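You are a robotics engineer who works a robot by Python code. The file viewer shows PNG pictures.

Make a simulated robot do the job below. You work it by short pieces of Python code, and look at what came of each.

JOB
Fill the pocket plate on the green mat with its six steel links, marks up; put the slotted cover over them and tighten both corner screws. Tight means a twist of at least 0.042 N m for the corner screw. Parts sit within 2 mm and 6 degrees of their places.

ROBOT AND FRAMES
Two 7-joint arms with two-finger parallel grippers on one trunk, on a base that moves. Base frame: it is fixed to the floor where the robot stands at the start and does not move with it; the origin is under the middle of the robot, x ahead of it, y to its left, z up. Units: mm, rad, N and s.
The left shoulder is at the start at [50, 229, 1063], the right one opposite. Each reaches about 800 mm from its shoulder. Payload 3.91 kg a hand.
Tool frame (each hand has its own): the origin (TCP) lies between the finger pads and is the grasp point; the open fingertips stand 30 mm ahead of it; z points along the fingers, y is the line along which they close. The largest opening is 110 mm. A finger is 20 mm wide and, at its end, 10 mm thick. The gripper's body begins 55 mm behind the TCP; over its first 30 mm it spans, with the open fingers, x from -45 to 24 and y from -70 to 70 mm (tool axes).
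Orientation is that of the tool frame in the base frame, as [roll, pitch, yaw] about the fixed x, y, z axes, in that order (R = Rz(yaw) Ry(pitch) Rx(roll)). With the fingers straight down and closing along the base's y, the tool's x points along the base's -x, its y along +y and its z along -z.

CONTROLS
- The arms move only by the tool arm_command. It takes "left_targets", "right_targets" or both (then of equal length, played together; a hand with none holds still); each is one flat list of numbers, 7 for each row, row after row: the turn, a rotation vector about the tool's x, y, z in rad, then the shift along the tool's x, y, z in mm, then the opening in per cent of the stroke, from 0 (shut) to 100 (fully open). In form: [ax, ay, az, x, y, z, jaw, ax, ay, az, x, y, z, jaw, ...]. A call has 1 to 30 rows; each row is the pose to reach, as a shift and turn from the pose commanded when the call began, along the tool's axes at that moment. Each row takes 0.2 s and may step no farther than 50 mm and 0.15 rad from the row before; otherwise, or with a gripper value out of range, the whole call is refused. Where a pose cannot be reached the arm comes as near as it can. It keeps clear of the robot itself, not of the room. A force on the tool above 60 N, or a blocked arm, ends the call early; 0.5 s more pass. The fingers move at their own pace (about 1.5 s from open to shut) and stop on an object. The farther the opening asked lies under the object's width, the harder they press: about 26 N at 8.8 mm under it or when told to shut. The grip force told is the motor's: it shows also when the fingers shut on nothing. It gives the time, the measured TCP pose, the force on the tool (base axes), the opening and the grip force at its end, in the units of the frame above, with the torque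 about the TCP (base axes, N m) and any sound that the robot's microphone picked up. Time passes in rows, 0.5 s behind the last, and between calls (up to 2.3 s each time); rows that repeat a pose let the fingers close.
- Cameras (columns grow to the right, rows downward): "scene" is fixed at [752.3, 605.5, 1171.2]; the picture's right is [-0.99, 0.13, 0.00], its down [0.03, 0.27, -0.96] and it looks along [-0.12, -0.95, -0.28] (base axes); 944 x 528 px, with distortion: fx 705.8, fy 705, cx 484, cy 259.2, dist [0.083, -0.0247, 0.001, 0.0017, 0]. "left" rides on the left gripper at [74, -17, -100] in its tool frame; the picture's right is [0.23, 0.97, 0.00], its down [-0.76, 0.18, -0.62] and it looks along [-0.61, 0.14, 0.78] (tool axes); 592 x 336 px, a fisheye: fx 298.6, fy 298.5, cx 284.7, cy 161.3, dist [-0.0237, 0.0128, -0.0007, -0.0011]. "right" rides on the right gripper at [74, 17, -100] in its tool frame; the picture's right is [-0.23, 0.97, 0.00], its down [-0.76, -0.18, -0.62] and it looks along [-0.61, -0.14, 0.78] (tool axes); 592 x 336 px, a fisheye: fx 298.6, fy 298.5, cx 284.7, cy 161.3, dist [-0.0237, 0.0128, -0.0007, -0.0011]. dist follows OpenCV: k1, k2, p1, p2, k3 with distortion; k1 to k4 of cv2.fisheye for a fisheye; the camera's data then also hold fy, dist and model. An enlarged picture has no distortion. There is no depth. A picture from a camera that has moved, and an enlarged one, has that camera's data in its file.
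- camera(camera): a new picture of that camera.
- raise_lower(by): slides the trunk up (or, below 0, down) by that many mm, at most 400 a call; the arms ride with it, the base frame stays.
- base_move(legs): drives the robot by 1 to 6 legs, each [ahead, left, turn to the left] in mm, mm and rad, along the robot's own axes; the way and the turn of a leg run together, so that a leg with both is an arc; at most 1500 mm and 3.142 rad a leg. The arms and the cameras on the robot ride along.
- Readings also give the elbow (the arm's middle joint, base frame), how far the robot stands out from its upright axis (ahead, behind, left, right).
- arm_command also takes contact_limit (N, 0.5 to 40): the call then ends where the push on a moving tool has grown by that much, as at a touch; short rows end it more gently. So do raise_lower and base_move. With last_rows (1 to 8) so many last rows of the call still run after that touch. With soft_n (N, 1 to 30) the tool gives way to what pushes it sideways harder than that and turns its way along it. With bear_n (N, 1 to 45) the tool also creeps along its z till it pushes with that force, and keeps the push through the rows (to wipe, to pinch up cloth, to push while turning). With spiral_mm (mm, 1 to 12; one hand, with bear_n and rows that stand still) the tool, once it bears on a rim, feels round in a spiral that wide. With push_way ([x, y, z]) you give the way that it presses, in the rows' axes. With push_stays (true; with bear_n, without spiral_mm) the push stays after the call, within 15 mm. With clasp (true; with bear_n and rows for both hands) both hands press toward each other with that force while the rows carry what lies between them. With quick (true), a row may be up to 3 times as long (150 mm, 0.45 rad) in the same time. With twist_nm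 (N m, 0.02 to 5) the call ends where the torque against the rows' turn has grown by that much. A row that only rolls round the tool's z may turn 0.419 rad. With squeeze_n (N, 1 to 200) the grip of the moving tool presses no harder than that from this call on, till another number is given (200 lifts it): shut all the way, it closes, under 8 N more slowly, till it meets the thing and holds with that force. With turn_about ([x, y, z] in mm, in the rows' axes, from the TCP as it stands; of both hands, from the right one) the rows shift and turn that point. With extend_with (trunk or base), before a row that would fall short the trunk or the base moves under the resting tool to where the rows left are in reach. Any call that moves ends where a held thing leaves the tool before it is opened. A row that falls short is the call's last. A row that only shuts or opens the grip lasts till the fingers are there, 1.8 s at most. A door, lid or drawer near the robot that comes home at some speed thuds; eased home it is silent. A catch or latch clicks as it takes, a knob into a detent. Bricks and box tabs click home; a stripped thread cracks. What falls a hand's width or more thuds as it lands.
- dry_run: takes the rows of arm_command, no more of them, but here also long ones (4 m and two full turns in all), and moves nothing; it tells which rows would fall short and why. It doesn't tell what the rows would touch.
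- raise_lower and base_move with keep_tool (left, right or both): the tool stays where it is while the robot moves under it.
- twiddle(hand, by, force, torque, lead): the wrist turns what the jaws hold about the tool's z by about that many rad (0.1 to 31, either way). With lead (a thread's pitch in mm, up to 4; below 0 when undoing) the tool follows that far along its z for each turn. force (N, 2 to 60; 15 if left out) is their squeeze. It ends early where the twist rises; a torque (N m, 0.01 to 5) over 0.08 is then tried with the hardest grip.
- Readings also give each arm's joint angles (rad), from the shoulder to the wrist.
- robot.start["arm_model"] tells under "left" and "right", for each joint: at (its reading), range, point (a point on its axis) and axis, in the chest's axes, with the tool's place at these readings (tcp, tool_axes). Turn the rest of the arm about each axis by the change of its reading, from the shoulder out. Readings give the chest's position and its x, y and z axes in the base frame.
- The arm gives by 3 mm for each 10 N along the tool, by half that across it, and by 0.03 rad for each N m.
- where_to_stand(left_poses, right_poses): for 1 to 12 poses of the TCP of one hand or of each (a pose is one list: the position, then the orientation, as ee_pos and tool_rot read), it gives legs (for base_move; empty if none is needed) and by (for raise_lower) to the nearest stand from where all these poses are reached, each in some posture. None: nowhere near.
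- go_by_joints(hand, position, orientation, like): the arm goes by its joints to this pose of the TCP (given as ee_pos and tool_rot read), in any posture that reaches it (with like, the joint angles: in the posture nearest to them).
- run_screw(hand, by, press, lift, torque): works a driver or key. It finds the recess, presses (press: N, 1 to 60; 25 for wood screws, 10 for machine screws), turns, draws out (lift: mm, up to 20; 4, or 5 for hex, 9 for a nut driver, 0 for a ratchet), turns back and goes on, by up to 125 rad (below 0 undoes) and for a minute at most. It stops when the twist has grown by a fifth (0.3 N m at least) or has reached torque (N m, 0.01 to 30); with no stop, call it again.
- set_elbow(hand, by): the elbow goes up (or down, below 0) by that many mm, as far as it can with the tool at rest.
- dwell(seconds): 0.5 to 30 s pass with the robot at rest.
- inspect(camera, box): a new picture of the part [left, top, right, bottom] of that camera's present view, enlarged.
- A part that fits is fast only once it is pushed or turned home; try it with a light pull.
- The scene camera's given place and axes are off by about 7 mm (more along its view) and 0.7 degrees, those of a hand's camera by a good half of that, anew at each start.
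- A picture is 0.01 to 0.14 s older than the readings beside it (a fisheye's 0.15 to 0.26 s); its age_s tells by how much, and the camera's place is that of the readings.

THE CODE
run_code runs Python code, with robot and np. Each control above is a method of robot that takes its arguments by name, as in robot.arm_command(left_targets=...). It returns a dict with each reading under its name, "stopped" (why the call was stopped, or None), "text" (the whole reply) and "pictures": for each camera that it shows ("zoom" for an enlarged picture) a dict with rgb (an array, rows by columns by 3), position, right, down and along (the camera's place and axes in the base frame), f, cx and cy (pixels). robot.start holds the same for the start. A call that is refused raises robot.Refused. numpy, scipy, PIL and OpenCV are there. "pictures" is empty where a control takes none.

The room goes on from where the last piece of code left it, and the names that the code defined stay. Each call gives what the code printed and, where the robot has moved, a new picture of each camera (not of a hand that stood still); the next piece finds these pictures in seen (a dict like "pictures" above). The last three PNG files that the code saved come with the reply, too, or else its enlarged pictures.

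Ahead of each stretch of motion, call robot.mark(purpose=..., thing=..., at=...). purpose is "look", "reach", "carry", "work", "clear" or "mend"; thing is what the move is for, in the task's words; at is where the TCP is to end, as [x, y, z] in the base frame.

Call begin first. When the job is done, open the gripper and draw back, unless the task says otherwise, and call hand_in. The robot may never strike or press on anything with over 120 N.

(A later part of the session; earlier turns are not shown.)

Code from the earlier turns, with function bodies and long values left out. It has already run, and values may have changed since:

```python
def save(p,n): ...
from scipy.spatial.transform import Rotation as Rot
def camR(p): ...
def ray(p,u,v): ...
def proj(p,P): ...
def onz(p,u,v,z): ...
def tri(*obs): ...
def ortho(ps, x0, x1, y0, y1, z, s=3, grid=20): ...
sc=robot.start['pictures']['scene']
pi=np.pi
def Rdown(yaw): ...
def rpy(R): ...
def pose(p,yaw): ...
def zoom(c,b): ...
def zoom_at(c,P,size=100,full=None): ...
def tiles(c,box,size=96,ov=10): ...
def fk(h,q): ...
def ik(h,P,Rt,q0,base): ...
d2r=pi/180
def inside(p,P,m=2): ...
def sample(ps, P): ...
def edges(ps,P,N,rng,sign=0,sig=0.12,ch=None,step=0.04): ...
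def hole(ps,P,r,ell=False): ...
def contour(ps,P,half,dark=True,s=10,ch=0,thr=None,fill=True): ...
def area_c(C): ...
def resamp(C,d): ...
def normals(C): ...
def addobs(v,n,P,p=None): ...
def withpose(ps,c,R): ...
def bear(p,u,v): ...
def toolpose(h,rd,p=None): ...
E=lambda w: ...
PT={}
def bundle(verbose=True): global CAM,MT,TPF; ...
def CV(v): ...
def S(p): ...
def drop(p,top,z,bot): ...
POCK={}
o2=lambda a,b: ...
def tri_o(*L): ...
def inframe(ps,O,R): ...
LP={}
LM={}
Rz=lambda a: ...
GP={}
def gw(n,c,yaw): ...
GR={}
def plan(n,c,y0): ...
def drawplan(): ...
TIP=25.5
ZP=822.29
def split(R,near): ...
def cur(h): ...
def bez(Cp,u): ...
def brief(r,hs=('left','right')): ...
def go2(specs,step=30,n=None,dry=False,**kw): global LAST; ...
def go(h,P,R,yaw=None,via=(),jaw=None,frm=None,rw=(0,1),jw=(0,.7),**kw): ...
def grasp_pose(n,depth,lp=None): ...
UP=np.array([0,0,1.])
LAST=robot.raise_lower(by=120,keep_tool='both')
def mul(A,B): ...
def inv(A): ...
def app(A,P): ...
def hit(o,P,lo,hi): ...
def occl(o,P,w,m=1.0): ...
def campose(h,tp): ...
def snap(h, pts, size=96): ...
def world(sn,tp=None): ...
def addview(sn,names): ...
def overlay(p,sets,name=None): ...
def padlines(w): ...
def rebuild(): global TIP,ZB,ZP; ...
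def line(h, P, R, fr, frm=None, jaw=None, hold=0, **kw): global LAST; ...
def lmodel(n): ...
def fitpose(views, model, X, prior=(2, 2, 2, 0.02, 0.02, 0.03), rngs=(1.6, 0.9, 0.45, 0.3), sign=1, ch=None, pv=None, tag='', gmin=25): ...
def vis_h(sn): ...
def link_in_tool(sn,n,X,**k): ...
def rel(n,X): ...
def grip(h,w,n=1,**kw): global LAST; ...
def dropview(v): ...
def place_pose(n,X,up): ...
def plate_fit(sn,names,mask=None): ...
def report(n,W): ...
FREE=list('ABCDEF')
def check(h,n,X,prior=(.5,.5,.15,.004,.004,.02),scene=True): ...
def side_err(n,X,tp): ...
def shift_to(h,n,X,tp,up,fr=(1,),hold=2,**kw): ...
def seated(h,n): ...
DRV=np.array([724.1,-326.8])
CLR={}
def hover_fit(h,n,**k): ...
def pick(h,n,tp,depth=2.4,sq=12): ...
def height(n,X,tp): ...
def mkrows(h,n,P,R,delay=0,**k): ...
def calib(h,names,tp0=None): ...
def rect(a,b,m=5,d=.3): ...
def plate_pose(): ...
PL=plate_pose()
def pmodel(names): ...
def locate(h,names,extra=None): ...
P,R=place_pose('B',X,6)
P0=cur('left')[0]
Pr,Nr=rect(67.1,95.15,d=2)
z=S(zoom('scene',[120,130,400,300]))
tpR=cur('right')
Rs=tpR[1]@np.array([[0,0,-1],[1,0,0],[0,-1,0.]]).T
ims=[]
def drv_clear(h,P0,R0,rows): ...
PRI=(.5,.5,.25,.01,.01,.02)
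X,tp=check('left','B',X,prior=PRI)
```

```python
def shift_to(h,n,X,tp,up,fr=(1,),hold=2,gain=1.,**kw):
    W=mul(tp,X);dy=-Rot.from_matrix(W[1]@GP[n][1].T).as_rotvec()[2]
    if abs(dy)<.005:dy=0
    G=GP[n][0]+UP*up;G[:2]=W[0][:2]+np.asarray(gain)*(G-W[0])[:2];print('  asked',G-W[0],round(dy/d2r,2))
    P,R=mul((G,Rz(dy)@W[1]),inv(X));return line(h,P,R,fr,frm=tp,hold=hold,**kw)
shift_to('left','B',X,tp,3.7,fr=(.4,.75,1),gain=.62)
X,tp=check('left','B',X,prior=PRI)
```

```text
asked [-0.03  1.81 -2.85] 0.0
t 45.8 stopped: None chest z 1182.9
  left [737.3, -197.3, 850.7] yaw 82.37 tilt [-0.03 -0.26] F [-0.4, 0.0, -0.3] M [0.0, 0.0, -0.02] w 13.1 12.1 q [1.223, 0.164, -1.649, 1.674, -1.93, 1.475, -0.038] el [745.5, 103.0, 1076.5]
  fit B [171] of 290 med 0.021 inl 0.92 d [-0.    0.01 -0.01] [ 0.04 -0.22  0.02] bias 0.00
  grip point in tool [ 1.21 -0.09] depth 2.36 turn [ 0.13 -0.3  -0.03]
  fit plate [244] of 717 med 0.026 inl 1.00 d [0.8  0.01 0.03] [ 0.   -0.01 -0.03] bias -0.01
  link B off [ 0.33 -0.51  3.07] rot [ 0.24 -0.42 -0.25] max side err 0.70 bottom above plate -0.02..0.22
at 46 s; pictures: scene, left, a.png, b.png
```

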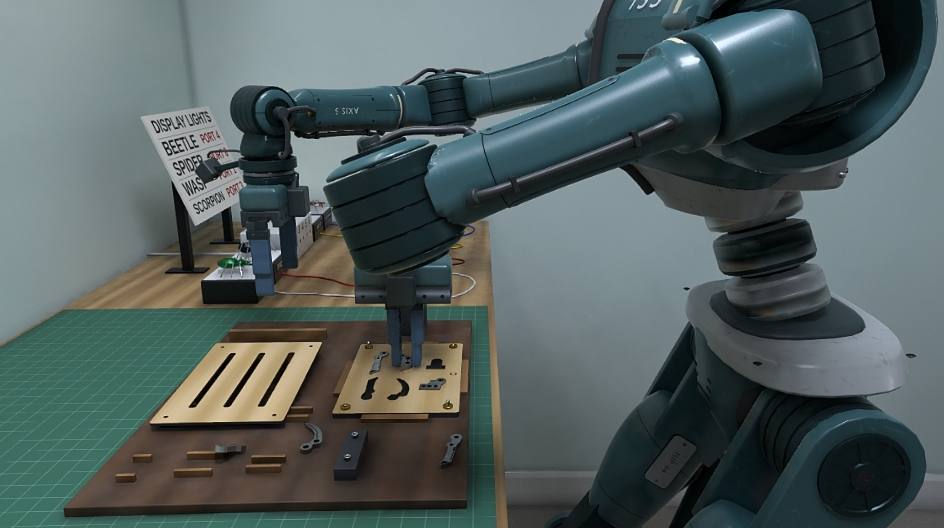

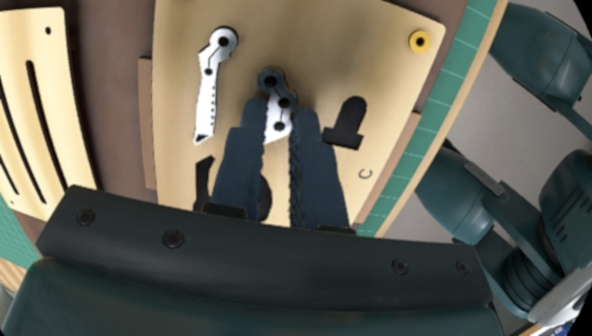

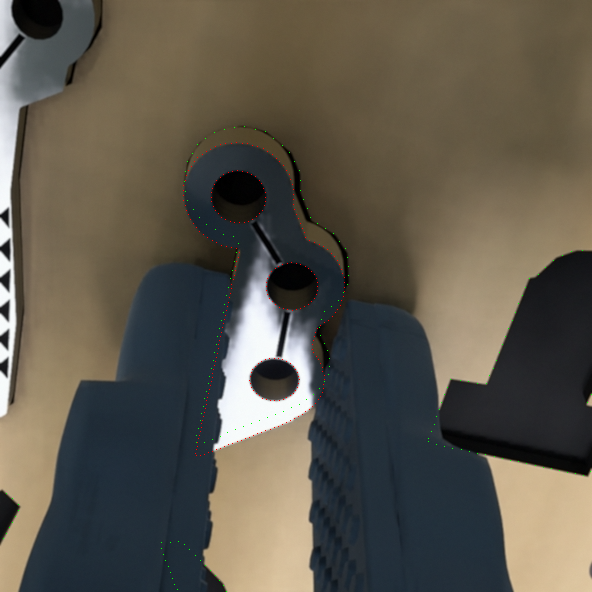

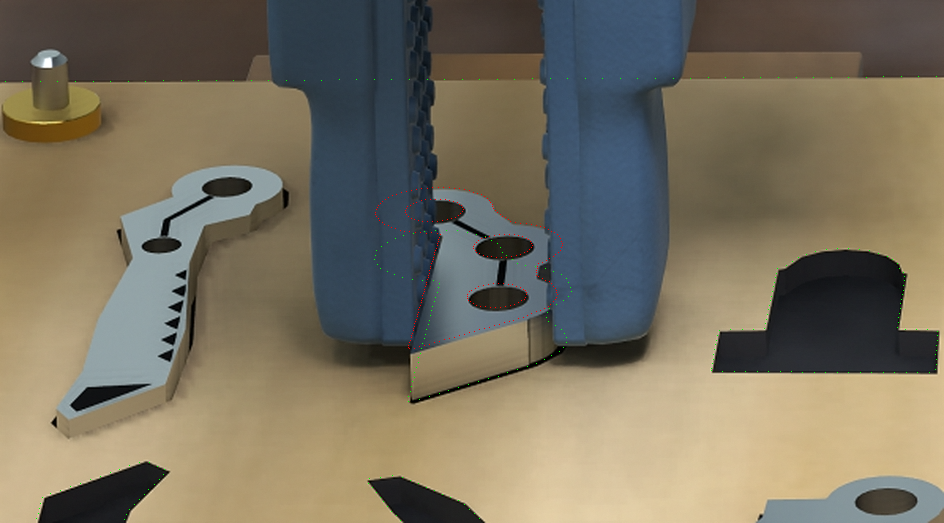

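```python
NAME=dict(A='short serrated steel link',B='three-hole steel link',C='curved steel link',D='T-shaped steel link')
def finish(h,n,X,tp,wopen):
    shift_to(h,n,X,tp,2.1,fr=(.55,1),hold=2,gain=.9)
    X,tp=check(h,n,X,prior=PRI)
    if height(n,X,tp)<-.5 and LAST[h+'_contact_force'][2]<2.5:
        depth=TIP-app(X,GR[n][0])[2];up=max(.6,depth-1.4)
        shift_to(h,n,X,tp,up,fr=(1,),hold=0,gain=.5)
        robot.mark(purpose='clear',thing=NAME[n],at=cur(h)[0].tolist())
        grip(h,wopen,n=2);tp=seated(h,n);FREE.remove(n);save(zoom_at('scene',GP[n][0],80,S(sc)),'b.png');print('released')
    return X,tp
X,tp=finish('left','B',X,tp,20.5)
```

```text
asked [-0.3   0.46 -0.97] 0.0
t 46.7 stopped: None chest z 1182.9
  left [736.2, -197.2, 850.8] yaw 82.37 tilt [-0.09 -0.25] F [-0.5, -0.5, 0.2] M [0.02, 0.0, -0.02] w 13.1 11.6 q [1.223, 0.164, -1.649, 1.677, -1.932, 1.477, -0.035] el [745.5, 103.0, 1076.5]
  fit B [179] of 290 med 0.022 inl 0.95 d [-0.01  0.01  0.01] [-0.03 -0.1  -0.03] bias 0.01
  grip point in tool [ 1.2  -0.08] depth 2.37 turn [ 0.23 -0.31  0.  ]
  fit plate [240] of 717 med 0.033 inl 1.00 d [-0.02  0.37  0.12] [-0.01  0.01 -0.05] bias -0.02
  link B off [-0.76 -0.69  3.07] rot [ 0.22 -0.53 -0.3 ] max side err 1.08 bottom above plate -0.03..0.23
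at 47 s; pictures: scene, a.png, b.png
```

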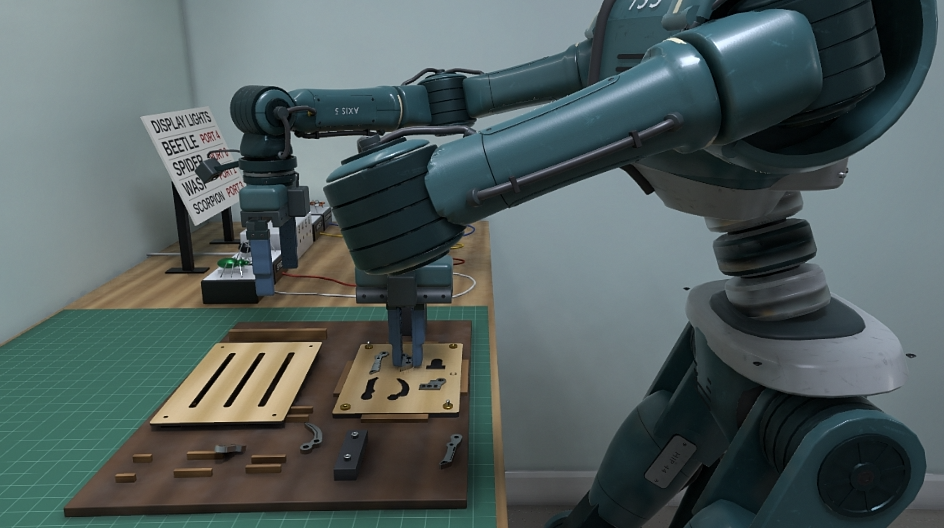

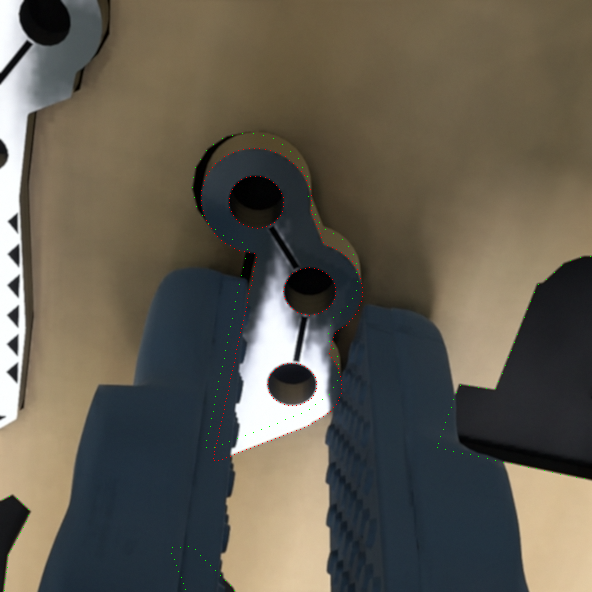

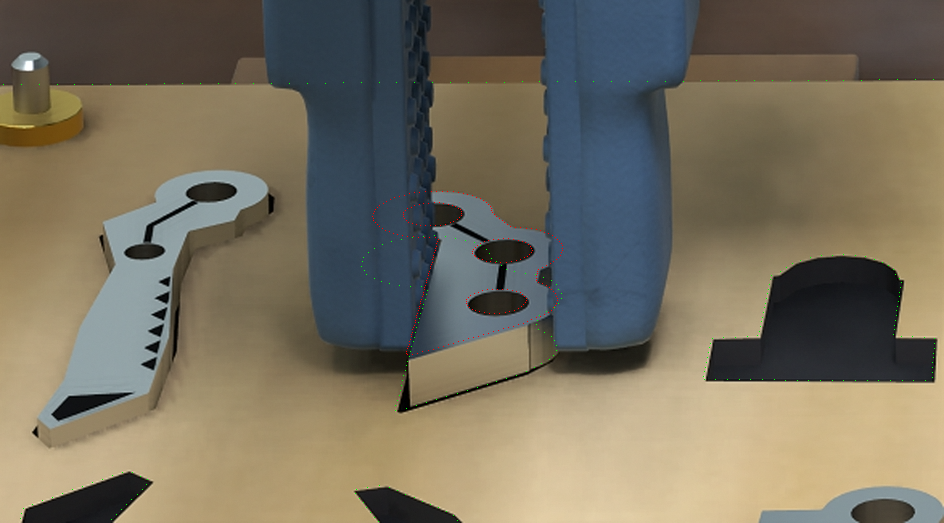

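```python
shift_to('left','B',X,tp,2.8,fr=(.55,1),hold=2,gain=.8)
X,tp=check('left','B',X,prior=PRI)
```

```text
asked [ 0.61  0.55 -0.27] 0.3
t 47.6 stopped: None chest z 1182.8
  left [737.2, -194.9, 849.7] yaw 82.88 tilt [ 0.03 -0.21] F [-0.2, -0.6, -0.5] M [0.02, -0.01, -0.02] w 13.1 11.3 q [1.22, 0.168, -1.651, 1.676, -1.934, 1.475, -0.031] el [743.4, 101.1, 1076.7]
  fit B [183] of 290 med 0.024 inl 0.94 d [-0.02  0.    0.03] [-0.11 -0.08 -0.01] bias 0.01
  grip point in tool [ 1.2  -0.06] depth 2.38 turn [ 0.35 -0.23  0.01]
  fit plate [244] of 717 med 0.013 inl 1.00 d [-0.19  0.78  0.32] [ 0.04  0.1  -0.02] bias -0.01
  link B off [0.43 0.43 1.86] rot [ 0.16 -0.62  0.24] max side err 0.73 bottom above plate -1.25..-1.00
at 48 s; pictures: scene, a.png, b.png
```

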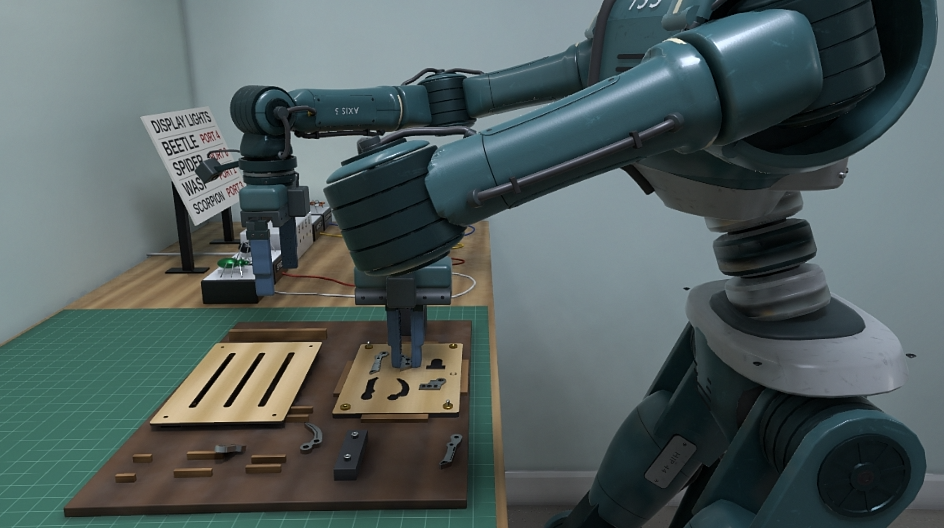

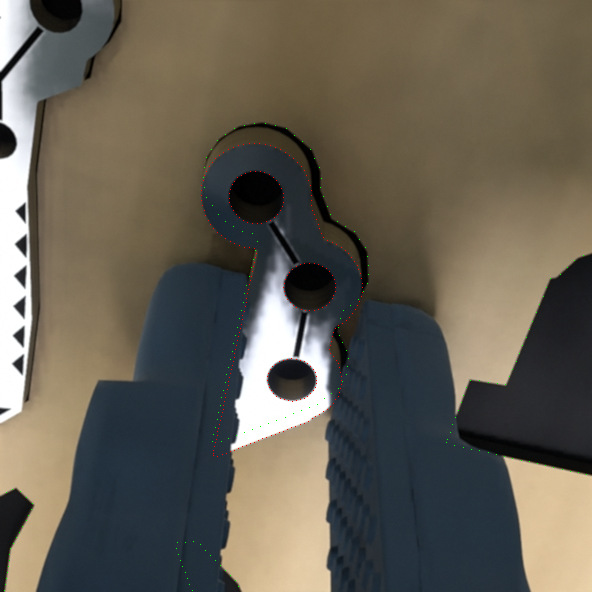

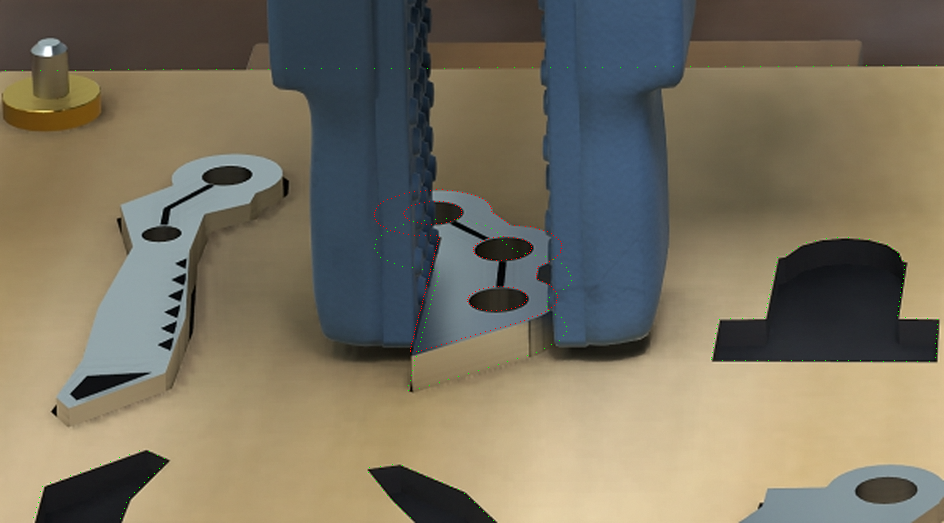

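```python
def release(h,n,X,tp,wopen):
    depth=TIP-app(X,GR[n][0])[2];up=max(.6,depth-1.4)
    if mul(tp,X)[0][2]-GP[n][0][2]>up+.4:shift_to(h,n,X,tp,up,fr=(1,),hold=0,gain=.5)
    robot.mark(purpose='clear',thing=NAME[n],at=cur(h)[0].tolist())
    grip(h,wopen,n=2);tp=seated(h,n);FREE.remove(n);save(zoom_at('scene',GP[n][0],80,S(sc)),'b.png');return tp
tp=release('left','B',X,tp,20.5)
P,R=grasp_pose('C',-8);P0=cur('left')[0]
robot.mark(purpose='reach',thing=NAME['C'],at=grasp_pose('C',2.4)[0].tolist())
go('left',P,R,yaw=GR['C'][1],via=[P0+UP*60,P+UP*50],jaw=16.5,jw=(.25,1),rw=(.12,.9),step=28)
X,tp=hover_fit('left','C')
```

```text
asked [-0.21 -0.21 -0.88] 0.0
t 47.9 stopped: None chest z 1182.9
  left [737.1, -195.0, 849.8] yaw 82.88 tilt [-0.08 -0.2 ] F [0.3, -0.1, -0.4] M [-0.03, -0.01, -0.01] w 13.1 11.6 q [1.22, 0.168, -1.651, 1.676, -1.934, 1.475, -0.031] el [743.4, 101.1, 1076.7]
t 49.1 stopped: None chest z 1182.9
  left [735.8, -196.5, 849.6] yaw 82.88 tilt [-0.08 -0.2 ] F [0.0, 0.1, 0.4] M [0.03, 0.02, -0.01] w 20.2 0.0 q [1.22, 0.168, -1.651, 1.679, -1.934, 1.475, -0.028] el [743.4, 101.1, 1076.7]
  fit plate [230] of 717 med 0.020 inl 1.00 d [-0.11  0.47  0.4 ] [-0.02  0.07 -0.06] bias -0.01
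  fit B [289] of 290 med 0.033 inl 0.99 d [-0.39  0.57 -0.25] [ 0.29 -0.35  0.07] bias 0.02
  link B off [-0.53  0.44 -0.25] rot [ 0.38 -0.26  0.07] max side err 0.72 bottom above plate -3.37..-3.07
t 51.8 stopped: None chest z 1182.9
  left [837.0, -63.6, 855.3] yaw 119.21 tilt [-0.04  0.08] F [-0.5, 0.5, -0.1] M [0.0, -0.01, -0.01] w 17.1 0.0 q [1.215, 0.538, -1.538, 1.662, -1.888, 1.45, 0.202] el [731.4, 213.9, 1086.4]
  fit C [133] of 304 med 0.023 inl 1.00 d [-0.16  0.1  -0.12] [ 0.   -0.   -0.16] bias 0.03
  grip point in tool [-0.89  0.23] depth -7.88 turn [0.09 0.   0.05]
at 52 s; pictures: scene, left, b.png, a.png
```

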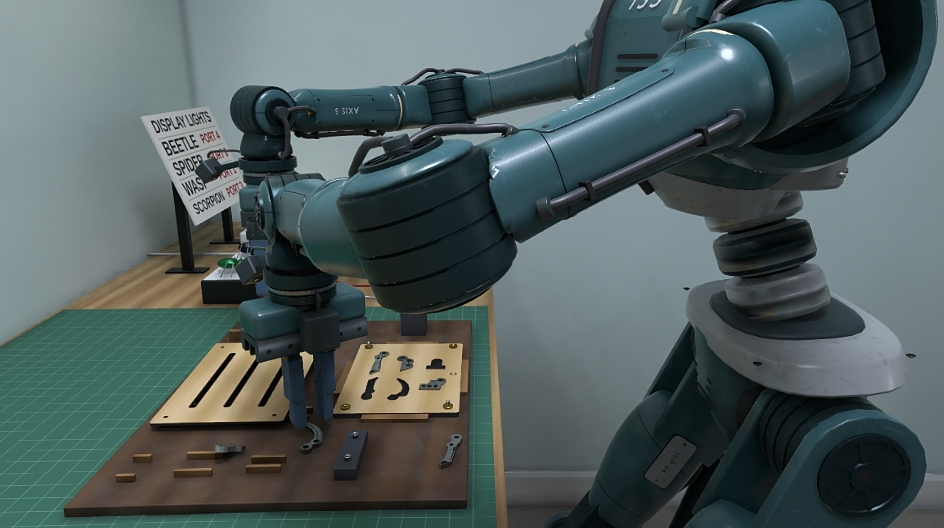

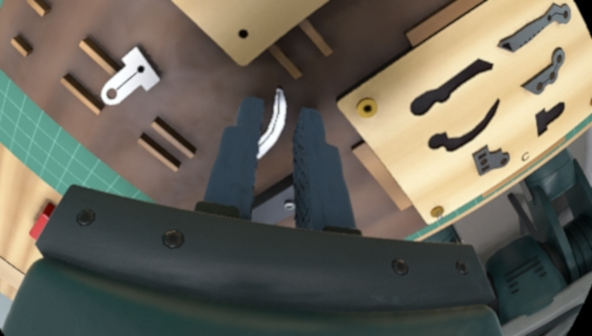

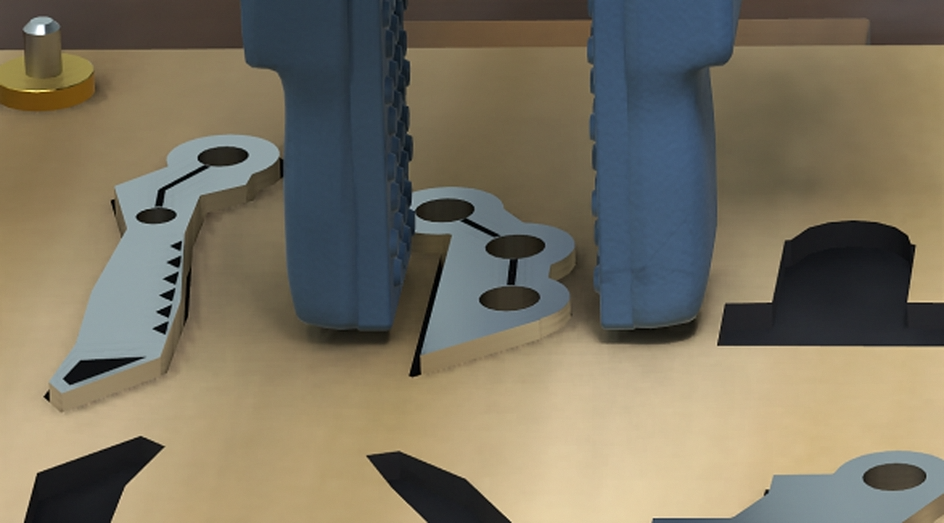

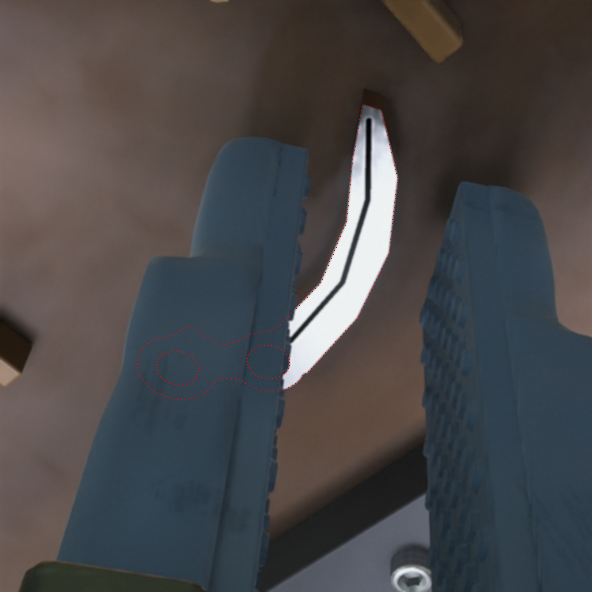

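```python
tp=calib('left',['pA','pC','D1','D2','c1','n1']);rel('C',mul(inv(tp),LP['C']))
sD=snap('left',app(LP['D'],LM['D'][::4]));DV=world(sD,tp)
def vis_from(o,w): return lambda Q:~occl(o,Q,w,.8)
def both_fit(h,n,X,sn,tp,prior,rngs=(.9,.45,.3),sign=0):
    zs=S(zoom_at('scene',mul(tp,X)[0],110,S(sc)));zt=inframe([zs],*tp)
    X=fitpose([(sn['ps'],vis_h(sn)),(zt,vis_from(zt[0]['position'],sn['w']))],lmodel(n),X,prior=prior,rngs=rngs,sign=1,ch=[-.6,0,1.3],tag=n,gmin=20);rel(n,X);return X
def check(h,n,X,prior=PRI,scene=True,rngs=(.9,.45,.3)):
    sn=locate(h,FREE,app(mul(cur(h),X),LM[n][::5]))
    tp=plate_fit(sn,FREE,[(n,X)]);X=both_fit(h,n,X,sn,tp,prior,rngs);W=mul(tp,X);report(n,W)
    z=withpose(zoom_at(h,W[0],140),*campose(h,tp))
    sets=[(app(W,lmodel(n)[0]),(255,0,0)),(pmodel(FREE)[0],(0,255,0))]
    overlay(z,sets,'a.png')
    if scene:overlay(S(zoom_at('scene',W[0],90,S(sc))),sets,'b.png')
    return X,tp
X=pick('left','C',tp,depth=2.7,sq=16)
X,tp=check('left','C',X)
```

```text
fit plate [277] of 537 med 0.025 inl 1.00 d [-0.42  0.29 -0.03] [-0.01  0.   -0.02] bias -0.01
l10 [('pA', array([0.01, 0.01]), np.float64(0.02)), ('pC', array([0.03, 0.1 ]), np.float64(0.001)), ('D1', array([ 0.3 , -0.18]), np.float64(0.017)), ('D2', array([ 0.23, -0.15]), np.float64(0.012)), ('c1', array([ 0.21, -0.16]), np.float64(0.01)), ('n1', array([ 0.17, -0.11]), np.float64(0.042))]
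cost 36.2 rms 0.36 [(('r2', 'E1'), np.float64(1.1)), (('l2', 'c2'), np.float64(1.0)), (('s', 'c1'), np.float64(0.9)), (('s', 'c3'), np.float64(0.9)), (('l2', 'c4'), np.float64(0.8))]
('m', 'left') [ 0.09  3.22 -1.37  5.7  -5.12  2.94] +- [0.21 0.15 1.81 0.87 0.79 0.65]
('m', 'right') [ 0.4   0.43  4.6   1.62 -1.99 -2.6 ] +- [0.18 0.14 1.81 0.7  0.72 0.64]
('s', 's') [-1.75  3.63  8.24  6.7   8.03  5.16] +- [0.62 0.59 1.84 0.32 0.72 0.4 ]
('f', 'f') [-0.21  1.07 -2.73] +- [0.05 0.13 1.82]
('p', 'pB') [ 739.03 -204.4   820.81] +- [0.2  0.2  1.82]
scale 1.0000 max res 0.07 shift [-0.02  0.01  0.  ]
[ 0.16 -0.18 -0.01  0.09 -0.2   1.2 ]
  grip point in tool [-0.94  0.16] depth -7.76 turn [ 0.08  0.   -0.04]
t 52.9 stopped: None chest z 1182.9
  left [837.2, -60.3, 844.7] yaw 119.21 tilt [ 0.02 -0.03] F [-0.9, 0.2, -0.2] M [-0.04, 0.0, 0.02] w 17.1 0.0 q [1.199, 0.536, -1.548, 1.651, -1.904, 1.433, 0.197] el [728.3, 212.5, 1085.9]
t 54.1 stopped: None chest z 1182.9
  left [837.2, -60.3, 844.6] yaw 119.21 tilt [ 0.02 -0.03] F [1.3, -0.2, -0.1] M [0.0, 0.01, -0.01] w 6.7 20.7 q [1.199, 0.536, -1.548, 1.649, -1.904, 1.433, 0.197] el [728.3, 212.5, 1085.9]
  fit C [52] of 304 med 0.021 inl 1.00 d [ 0.54 -0.23 -0.23] [ 0.   -0.01 -0.96] bias 0.04
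  grip point in tool [ 0.32 -0.03] depth 2.47 turn [-0.03  0.05  0.83]
  fit plate [498] of 623 med 0.032 inl 1.00 d [-0.44  1.02  0.1 ] [ 0.09 -0.02  0.04] bias -0.02
  fit C [46, 222] of 304 med 0.021 inl 0.96 d [-0.24  0.07 -0.02] [ 0.34 -0.31  0.25] bias 0.04
  grip point in tool [0.18 0.05] depth 2.33 turn [ 0.41 -0.08  0.58]
  link C off [88.96 88.36 -3.01] rot [ 0.2  -0.32 13.38] max side err 131.88 bottom above plate -6.10..-5.87
at 54 s; pictures: scene, left, a.png, b.png
```

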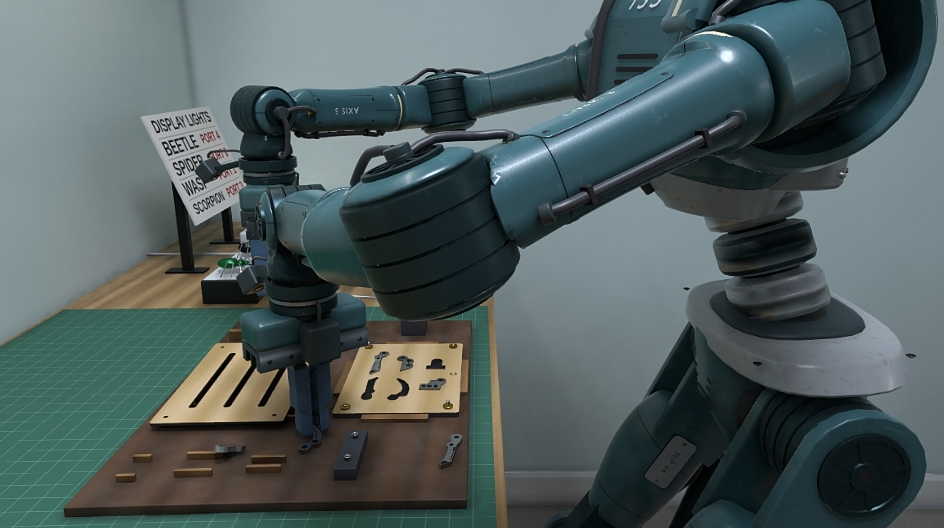

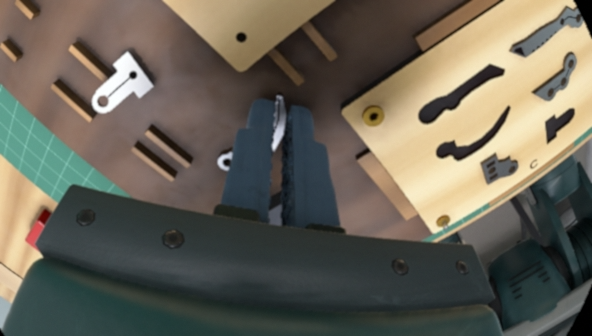

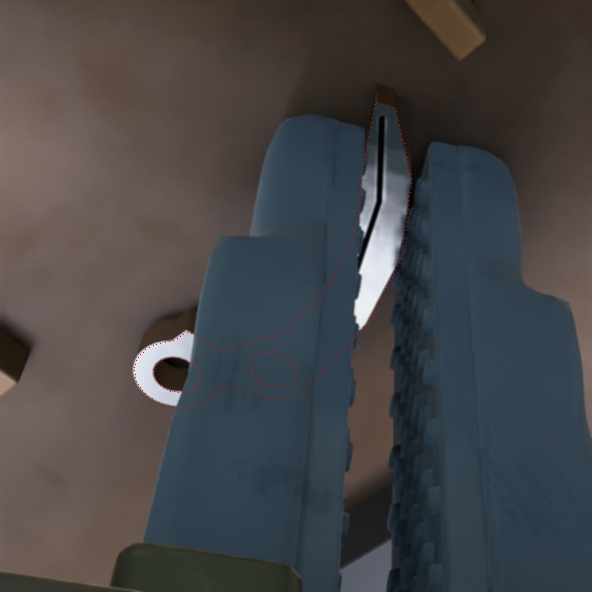

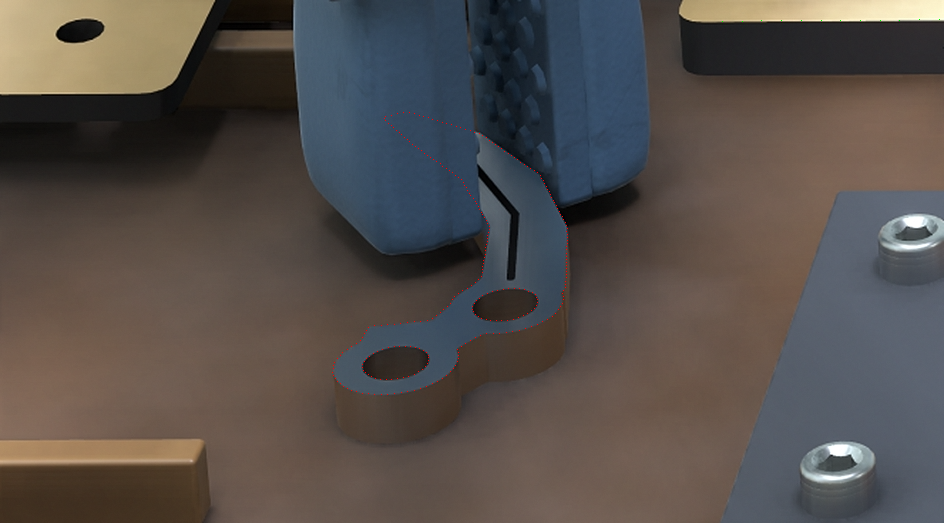

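```python
P,R=place_pose('C',X,7);P0=tp[0]
robot.mark(purpose='carry',thing=NAME['C'],at=place_pose('C',X,1.2)[0].tolist())
go('left',P,R,yaw=105*d2r,via=[P0+UP*65,P+UP*50],rw=(.1,.85),step=20,frm=tp)
X,tp=check('left','C',X,prior=(.5,.5,.4,.03,.03,.02),rngs=(1.5,.9,.45,.3))
```

```text
t 57.0 stopped: None chest z 1182.9
  left [743.7, -150.0, 853.6] yaw 106.15 tilt [-0.05  0.38] F [0.3, 0.3, -0.1] M [0.01, 0.02, -0.03] w 6.7 20.9 q [1.19, 0.321, -1.602, 1.796, -1.951, 1.504, 0.328] el [740.9, 151.0, 1070.0]
  fit plate [360] of 623 med 0.024 inl 1.00 d [-0.26 -0.14  0.03] [0.08 0.1  0.  ] bias -0.01
  fit C [46, 218] of 304 med 0.052 inl 0.92 d [ 0.08 -0.14  0.02] [-0.51 -0.9   0.2 ] bias 0.01
  grip point in tool [ 0.37 -0.01] depth 2.55 turn [0.94 0.81 0.38]
  link C off [ 0.21 -0.15  5.93] rot [-0.66 -0.85  0.57] max side err 0.62 bottom above plate 2.70..3.36
at 57 s; pictures: scene, left, a.png, b.png
```

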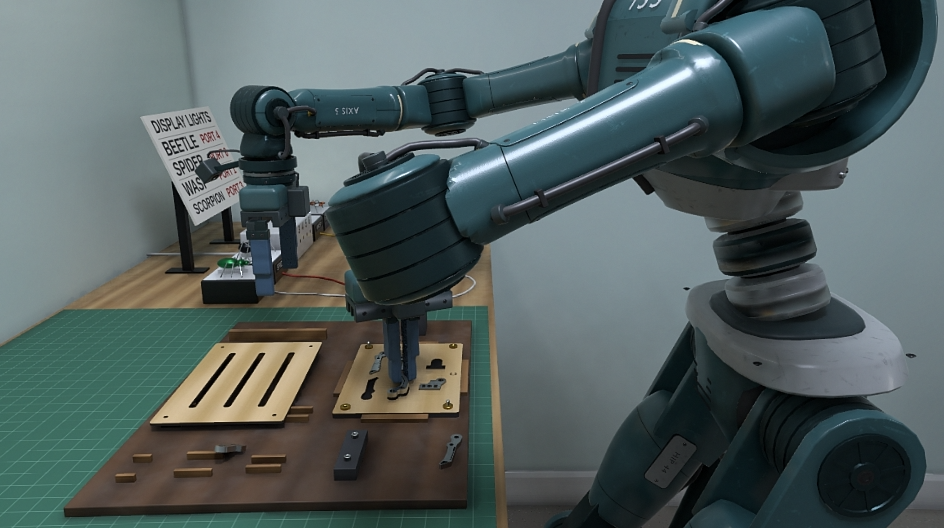

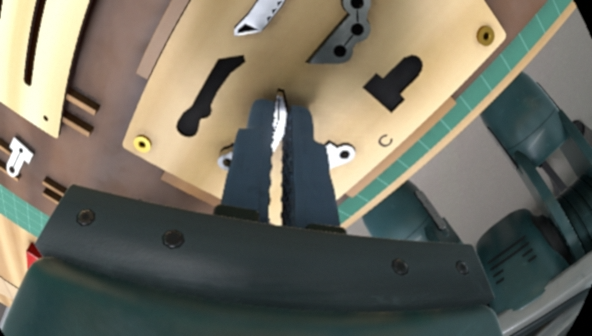

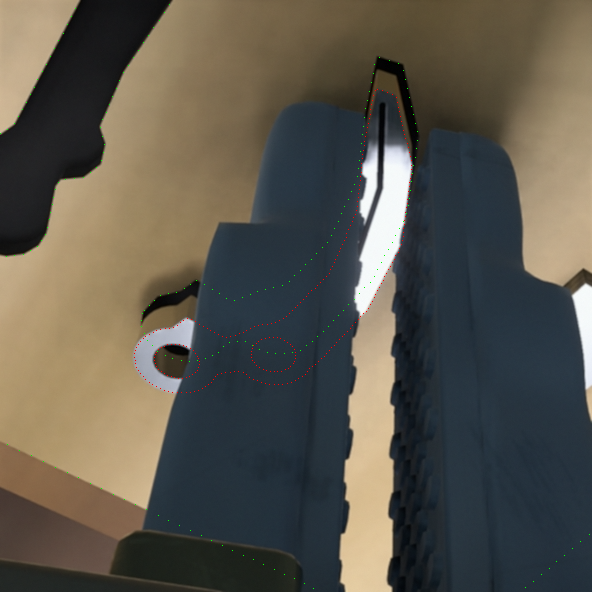

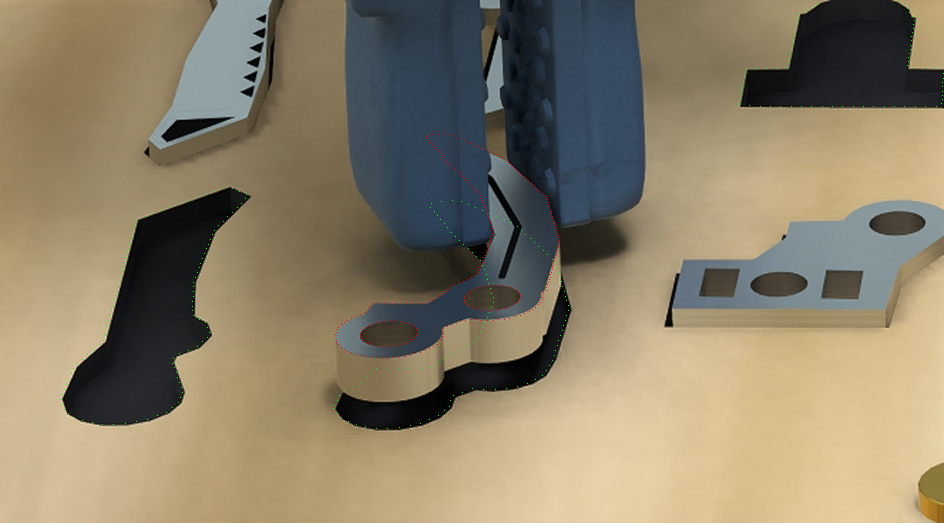

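```python
PRI=(.5,.5,.3,.015,.015,.02)
shift_to('left','C',X,tp,2.5,fr=(.4,.75,1),gain=.8)
X,tp=check('left','C',X,prior=PRI)
```

```text
asked [-0.17  0.12 -3.43] -0.57
t 58.1 stopped: None chest z 1182.9
  left [743.9, -149.4, 851.9] yaw 105.69 tilt [-0.17  0.4 ] F [-0.6, 0.1, -0.8] M [0.04, 0.02, 0.01] w 6.7 21.1 q [1.187, 0.319, -1.607, 1.792, -1.955, 1.499, 0.319] el [739.8, 150.2, 1070.5]
  fit plate [357] of 623 med 0.023 inl 1.00 d [0.42 0.98 0.75] [0.03 0.04 0.03] bias -0.00
  fit C [46, 219] of 304 med 0.060 inl 0.86 d [ 0.06 -0.04 -0.01] [-0.11 -0.18  0.  ] bias -0.00
  grip point in tool [ 0.44 -0.04] depth 2.58 turn [1.04 0.99 0.38]
  link C off [-0.16 -0.54  3.09] rot [-0.8  -0.92  0.05] max side err 0.63 bottom above plate -0.18..0.60
at 58 s; pictures: scene, a.png, b.png
```

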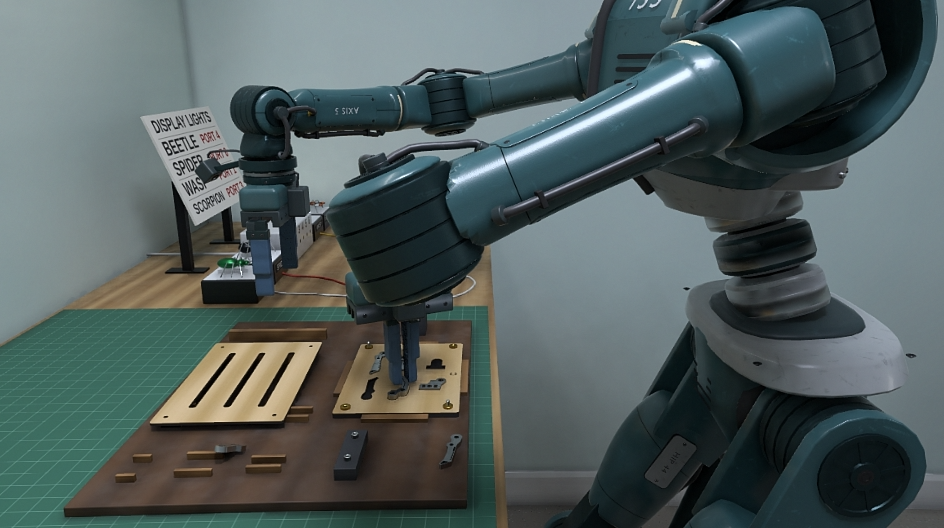

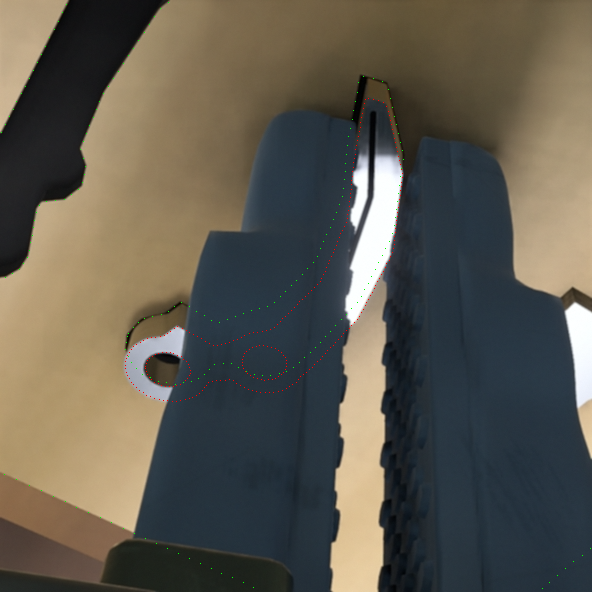

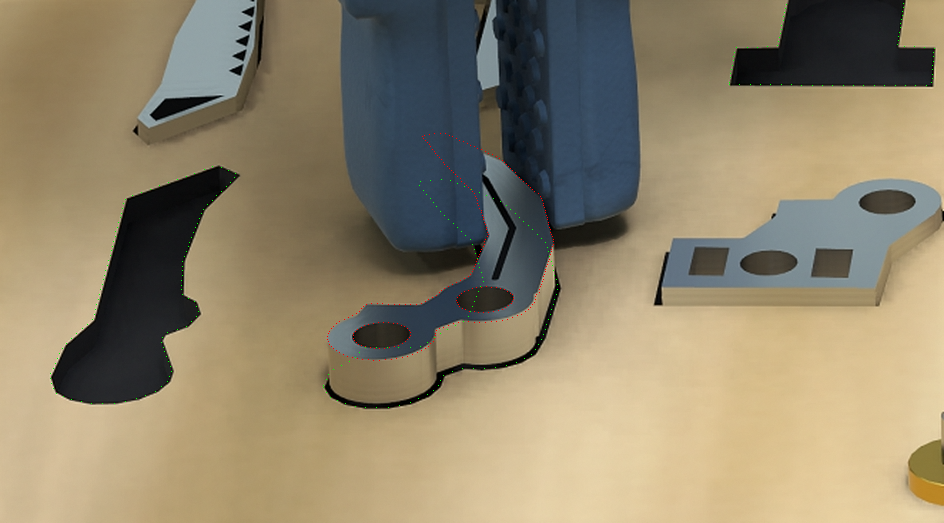

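```python
shift_to('left','C',X,tp,2.1,fr=(.55,1),gain=.9)
X,tp=check('left','C',X,prior=PRI)
if height('C',X,tp)<-.4 and LAST['left_contact_force'][2]<2.5: tp=release('left','C',X,tp,13.5)
```

```text
asked [ 0.14  0.49 -0.99] 0.0
t 59.0 stopped: None chest z 1182.9
  left [743.1, -150.9, 850.1] yaw 105.69 tilt [-0.17  0.4 ] F [-0.2, 0.3, 0.8] M [0.0, -0.04, -0.01] w 6.7 21.2 q [1.185, 0.319, -1.609, 1.791, -1.957, 1.497, 0.319] el [739.8, 150.2, 1070.5]
  fit plate [357] of 623 med 0.024 inl 1.00 d [0.66 0.19 0.07] [0.01 0.08 0.03] bias -0.00
  fit C [48, 218] of 304 med 0.059 inl 0.86 d [ 0.01 -0.05  0.04] [-0.09 -0.1   0.11] bias -0.01
  grip point in tool [ 0.51 -0.05] depth 2.65 turn [1.08 1.12 0.27]
  link C off [-0.08 -0.46  2.01] rot [-0.92 -1.01  0.18] max side err 0.57 bottom above plate -1.30..-0.41
  asked [ 0.04  0.23 -0.76] 0.0
t 59.3 stopped: None chest z 1182.9
  left [743.1, -150.9, 850.1] yaw 105.69 tilt [-0.17  0.4 ] F [-0.6, -0.5, -0.1] M [-0.01, -0.01, 0.0] w 6.7 20.4 q [1.185, 0.319, -1.609, 1.791, -1.957, 1.497, 0.319] el [739.8, 150.2, 1070.5]
t 60.1 stopped: None chest z 1182.9
  left [743.1, -151.0, 850.1] yaw 105.11 tilt [-0.13  0.48] F [0.0, 0.1, 0.7] M [-0.02, -0.01, -0.01] w 13.4 0.0 q [1.185, 0.319, -1.609, 1.791, -1.957, 1.496, 0.311] el [739.8, 150.2, 1070.5]
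  fit plate [354] of 623 med 0.024 inl 1.00 d [-0.31  0.13  0.39] [0.04 0.1  0.02] bias -0.01
  fit C [113] of 304 med 0.033 inl 1.00 d [-0.03 -0.25 -0.29] [ 0.07 -0.03 -0.68] bias 0.03
  link C off [-0.1  -0.22 -0.29] rot [ 0.06 -0.04 -0.68] max side err 0.54 bottom above plate -3.32..-3.26
at 60 s; pictures: scene, left, a.png, b.png
```

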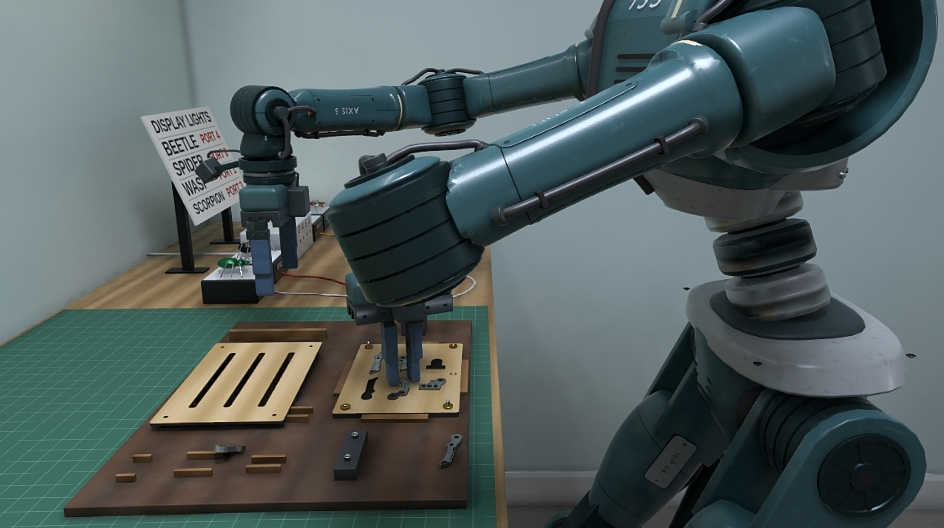

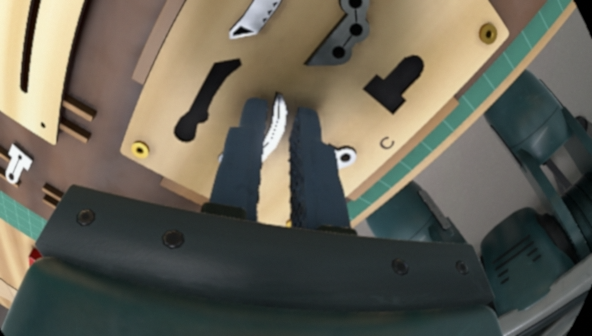

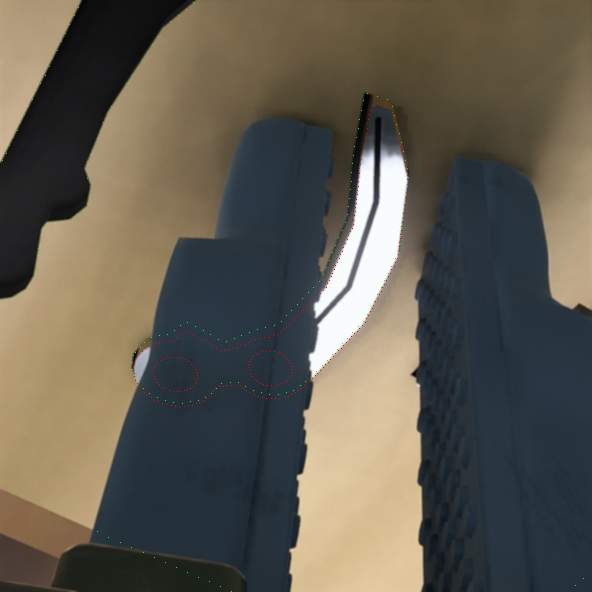

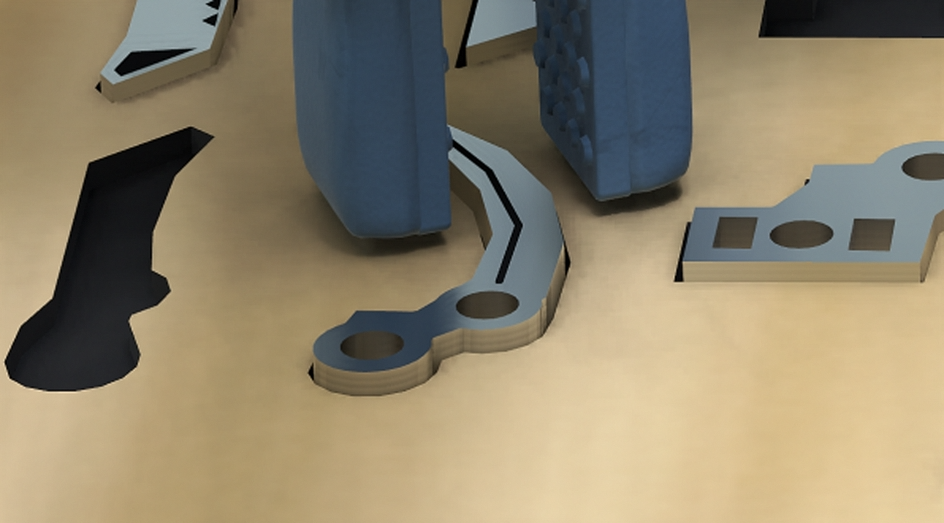

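```python
c,y,W=GR['A'];GR['A']=(c,y-pi,W)
P,R=grasp_pose('A',2,GP['A']);print(P,split(R,4.5)[0]/d2r);P0=cur('left')[0]
go('left',P,R,yaw=263*d2r,via=[P0+UP*60,P+UP*50],dry=True)
go('left',P,Rz(.06)@R,yaw=263*d2r,via=[P0+UP*60,P+UP*50],dry=True)
go('left',P,Rz(.2)@R,yaw=263*d2r,via=[P0+UP*60,P+UP*50],dry=True)
base=(376.3,-114.6,1182.9,-.1234);q0=np.array(LAST['left_joint angles'])
print(ik('left',P,R,q0,base))
P,R=grasp_pose('D',2);print(P,split(R,4.5),ik('left',P,R,q0,base))
go('left',P,R,yaw=250*d2r,via=[P0+UP*60,P+UP*50],dry=True)
```

```text
[ 780.53 -151.16  848.08] 262.868581050859
24 [(np.float64(5.179510587562019), np.float64(0.14490353323046953))] every row is in reach
25 [(np.float64(4.920295442731802), np.float64(0.14065873747892002))] every row is in reach
26 [(np.float64(4.686371146369337), np.float64(0.14062759362626093))] every row is in reach
(array([ 1.19,  0.3 , -1.58,  1.66, -1.94,  1.49,  2.95]), np.float64(0.005616440755362371))
[911.16 -32.34 852.25] (np.float64(4.3747476746644125), array([ 0.45, -0.13,  0.  ])) (array([ 1.31,  0.3 , -1.7 ,  1.29, -2.05,  1.67,  2.41]), np.float64(0.001067412619429521))
23 [(np.float64(13.255645075456025), np.float64(0.14562022557474455))] every row is in reach
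at 60 s; pictures: scene
```

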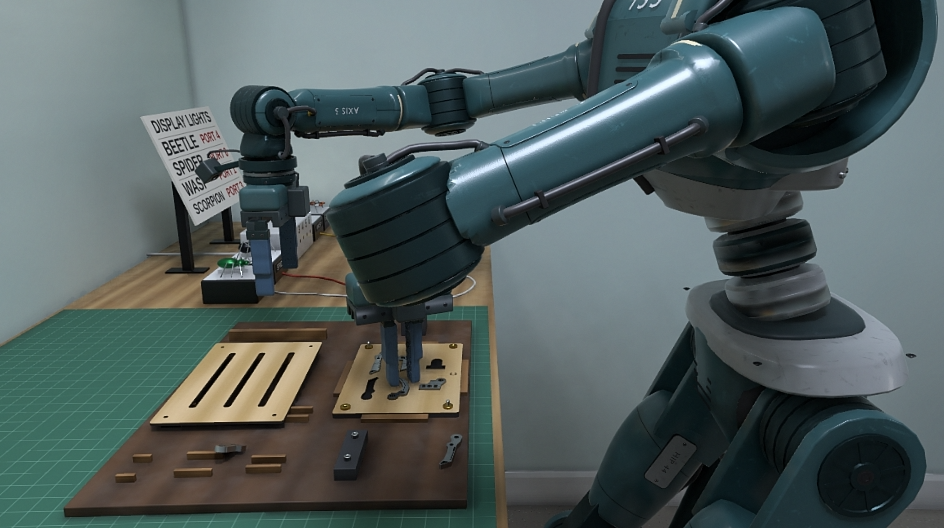

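```python
P,R=grasp_pose('A',-8);P0=cur('left')[0]
robot.mark(purpose='reach',thing=NAME['A'],at=grasp_pose('A',2.4)[0].tolist())
go('left',P,R,yaw=GR['A'][1],via=[P0+UP*60,P+UP*50],jaw=17.5,jw=(.25,1),rw=(.12,.9),step=28,frm=tp)
X,tp=hover_fit('left','A')
g=app(X,GR['A'][0])
if np.abs(g[:2]).max()<3.5 and abs(TIP-g[2]+8)<2: X=pick('left','A',tp,depth=2.5,sq=14)
```

```text
t 62.8 stopped: None chest z 1183.3
  left [701.7, 11.0, 854.1] yaw 73.03 tilt [ 0.05 -0.23] F [0.1, 0.3, 0.3] M [-0.01, 0.05, 0.01] w 17.5 0.0 q [1.211, 0.869, -1.719, 2.246, -2.025, 1.398, -0.309] el [676.4, 304.4, 1106.1]
  fit A [277] of 286 med 0.023 inl 1.00 d [-0.53  0.43  0.13] [ 0.01 -0.01  0.04] bias 0.04
  grip point in tool [ 0.6  -0.91] depth -6.82 turn [-0.1   0.09  0.12]
t 63.9 stopped: None chest z 1183.3
  left [702.1, 9.9, 844.3] yaw 73.03 tilt [ 0.05 -0.23] F [-0.2, -0.5, -0.2] M [0.01, 0.01, 0.0] w 17.5 0.1 q [1.194, 0.859, -1.728, 2.229, -2.046, 1.384, -0.311] el [681.6, 305.2, 1098.8]
t 65.1 stopped: None chest z 1183.3
  left [702.1, 10.4, 844.2] yaw 72.91 tilt [-0.06 -0.2 ] F [0.6, -0.3, 0.5] M [-0.02, 0.0, -0.01] w 7.3 15.0 q [1.194, 0.86, -1.728, 2.229, -2.046, 1.382, -0.312] el [679.7, 302.8, 1098.8]
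  fit A [184] of 286 med 0.020 inl 1.00 d [-0.16 -0.34 -0.45] [-0.   -0.   -0.55] bias 0.04
  grip point in tool [0.38 0.  ] depth 2.05 turn [-0.17  0.05  0.63]
at 65 s; pictures: scene, left, a.png
```

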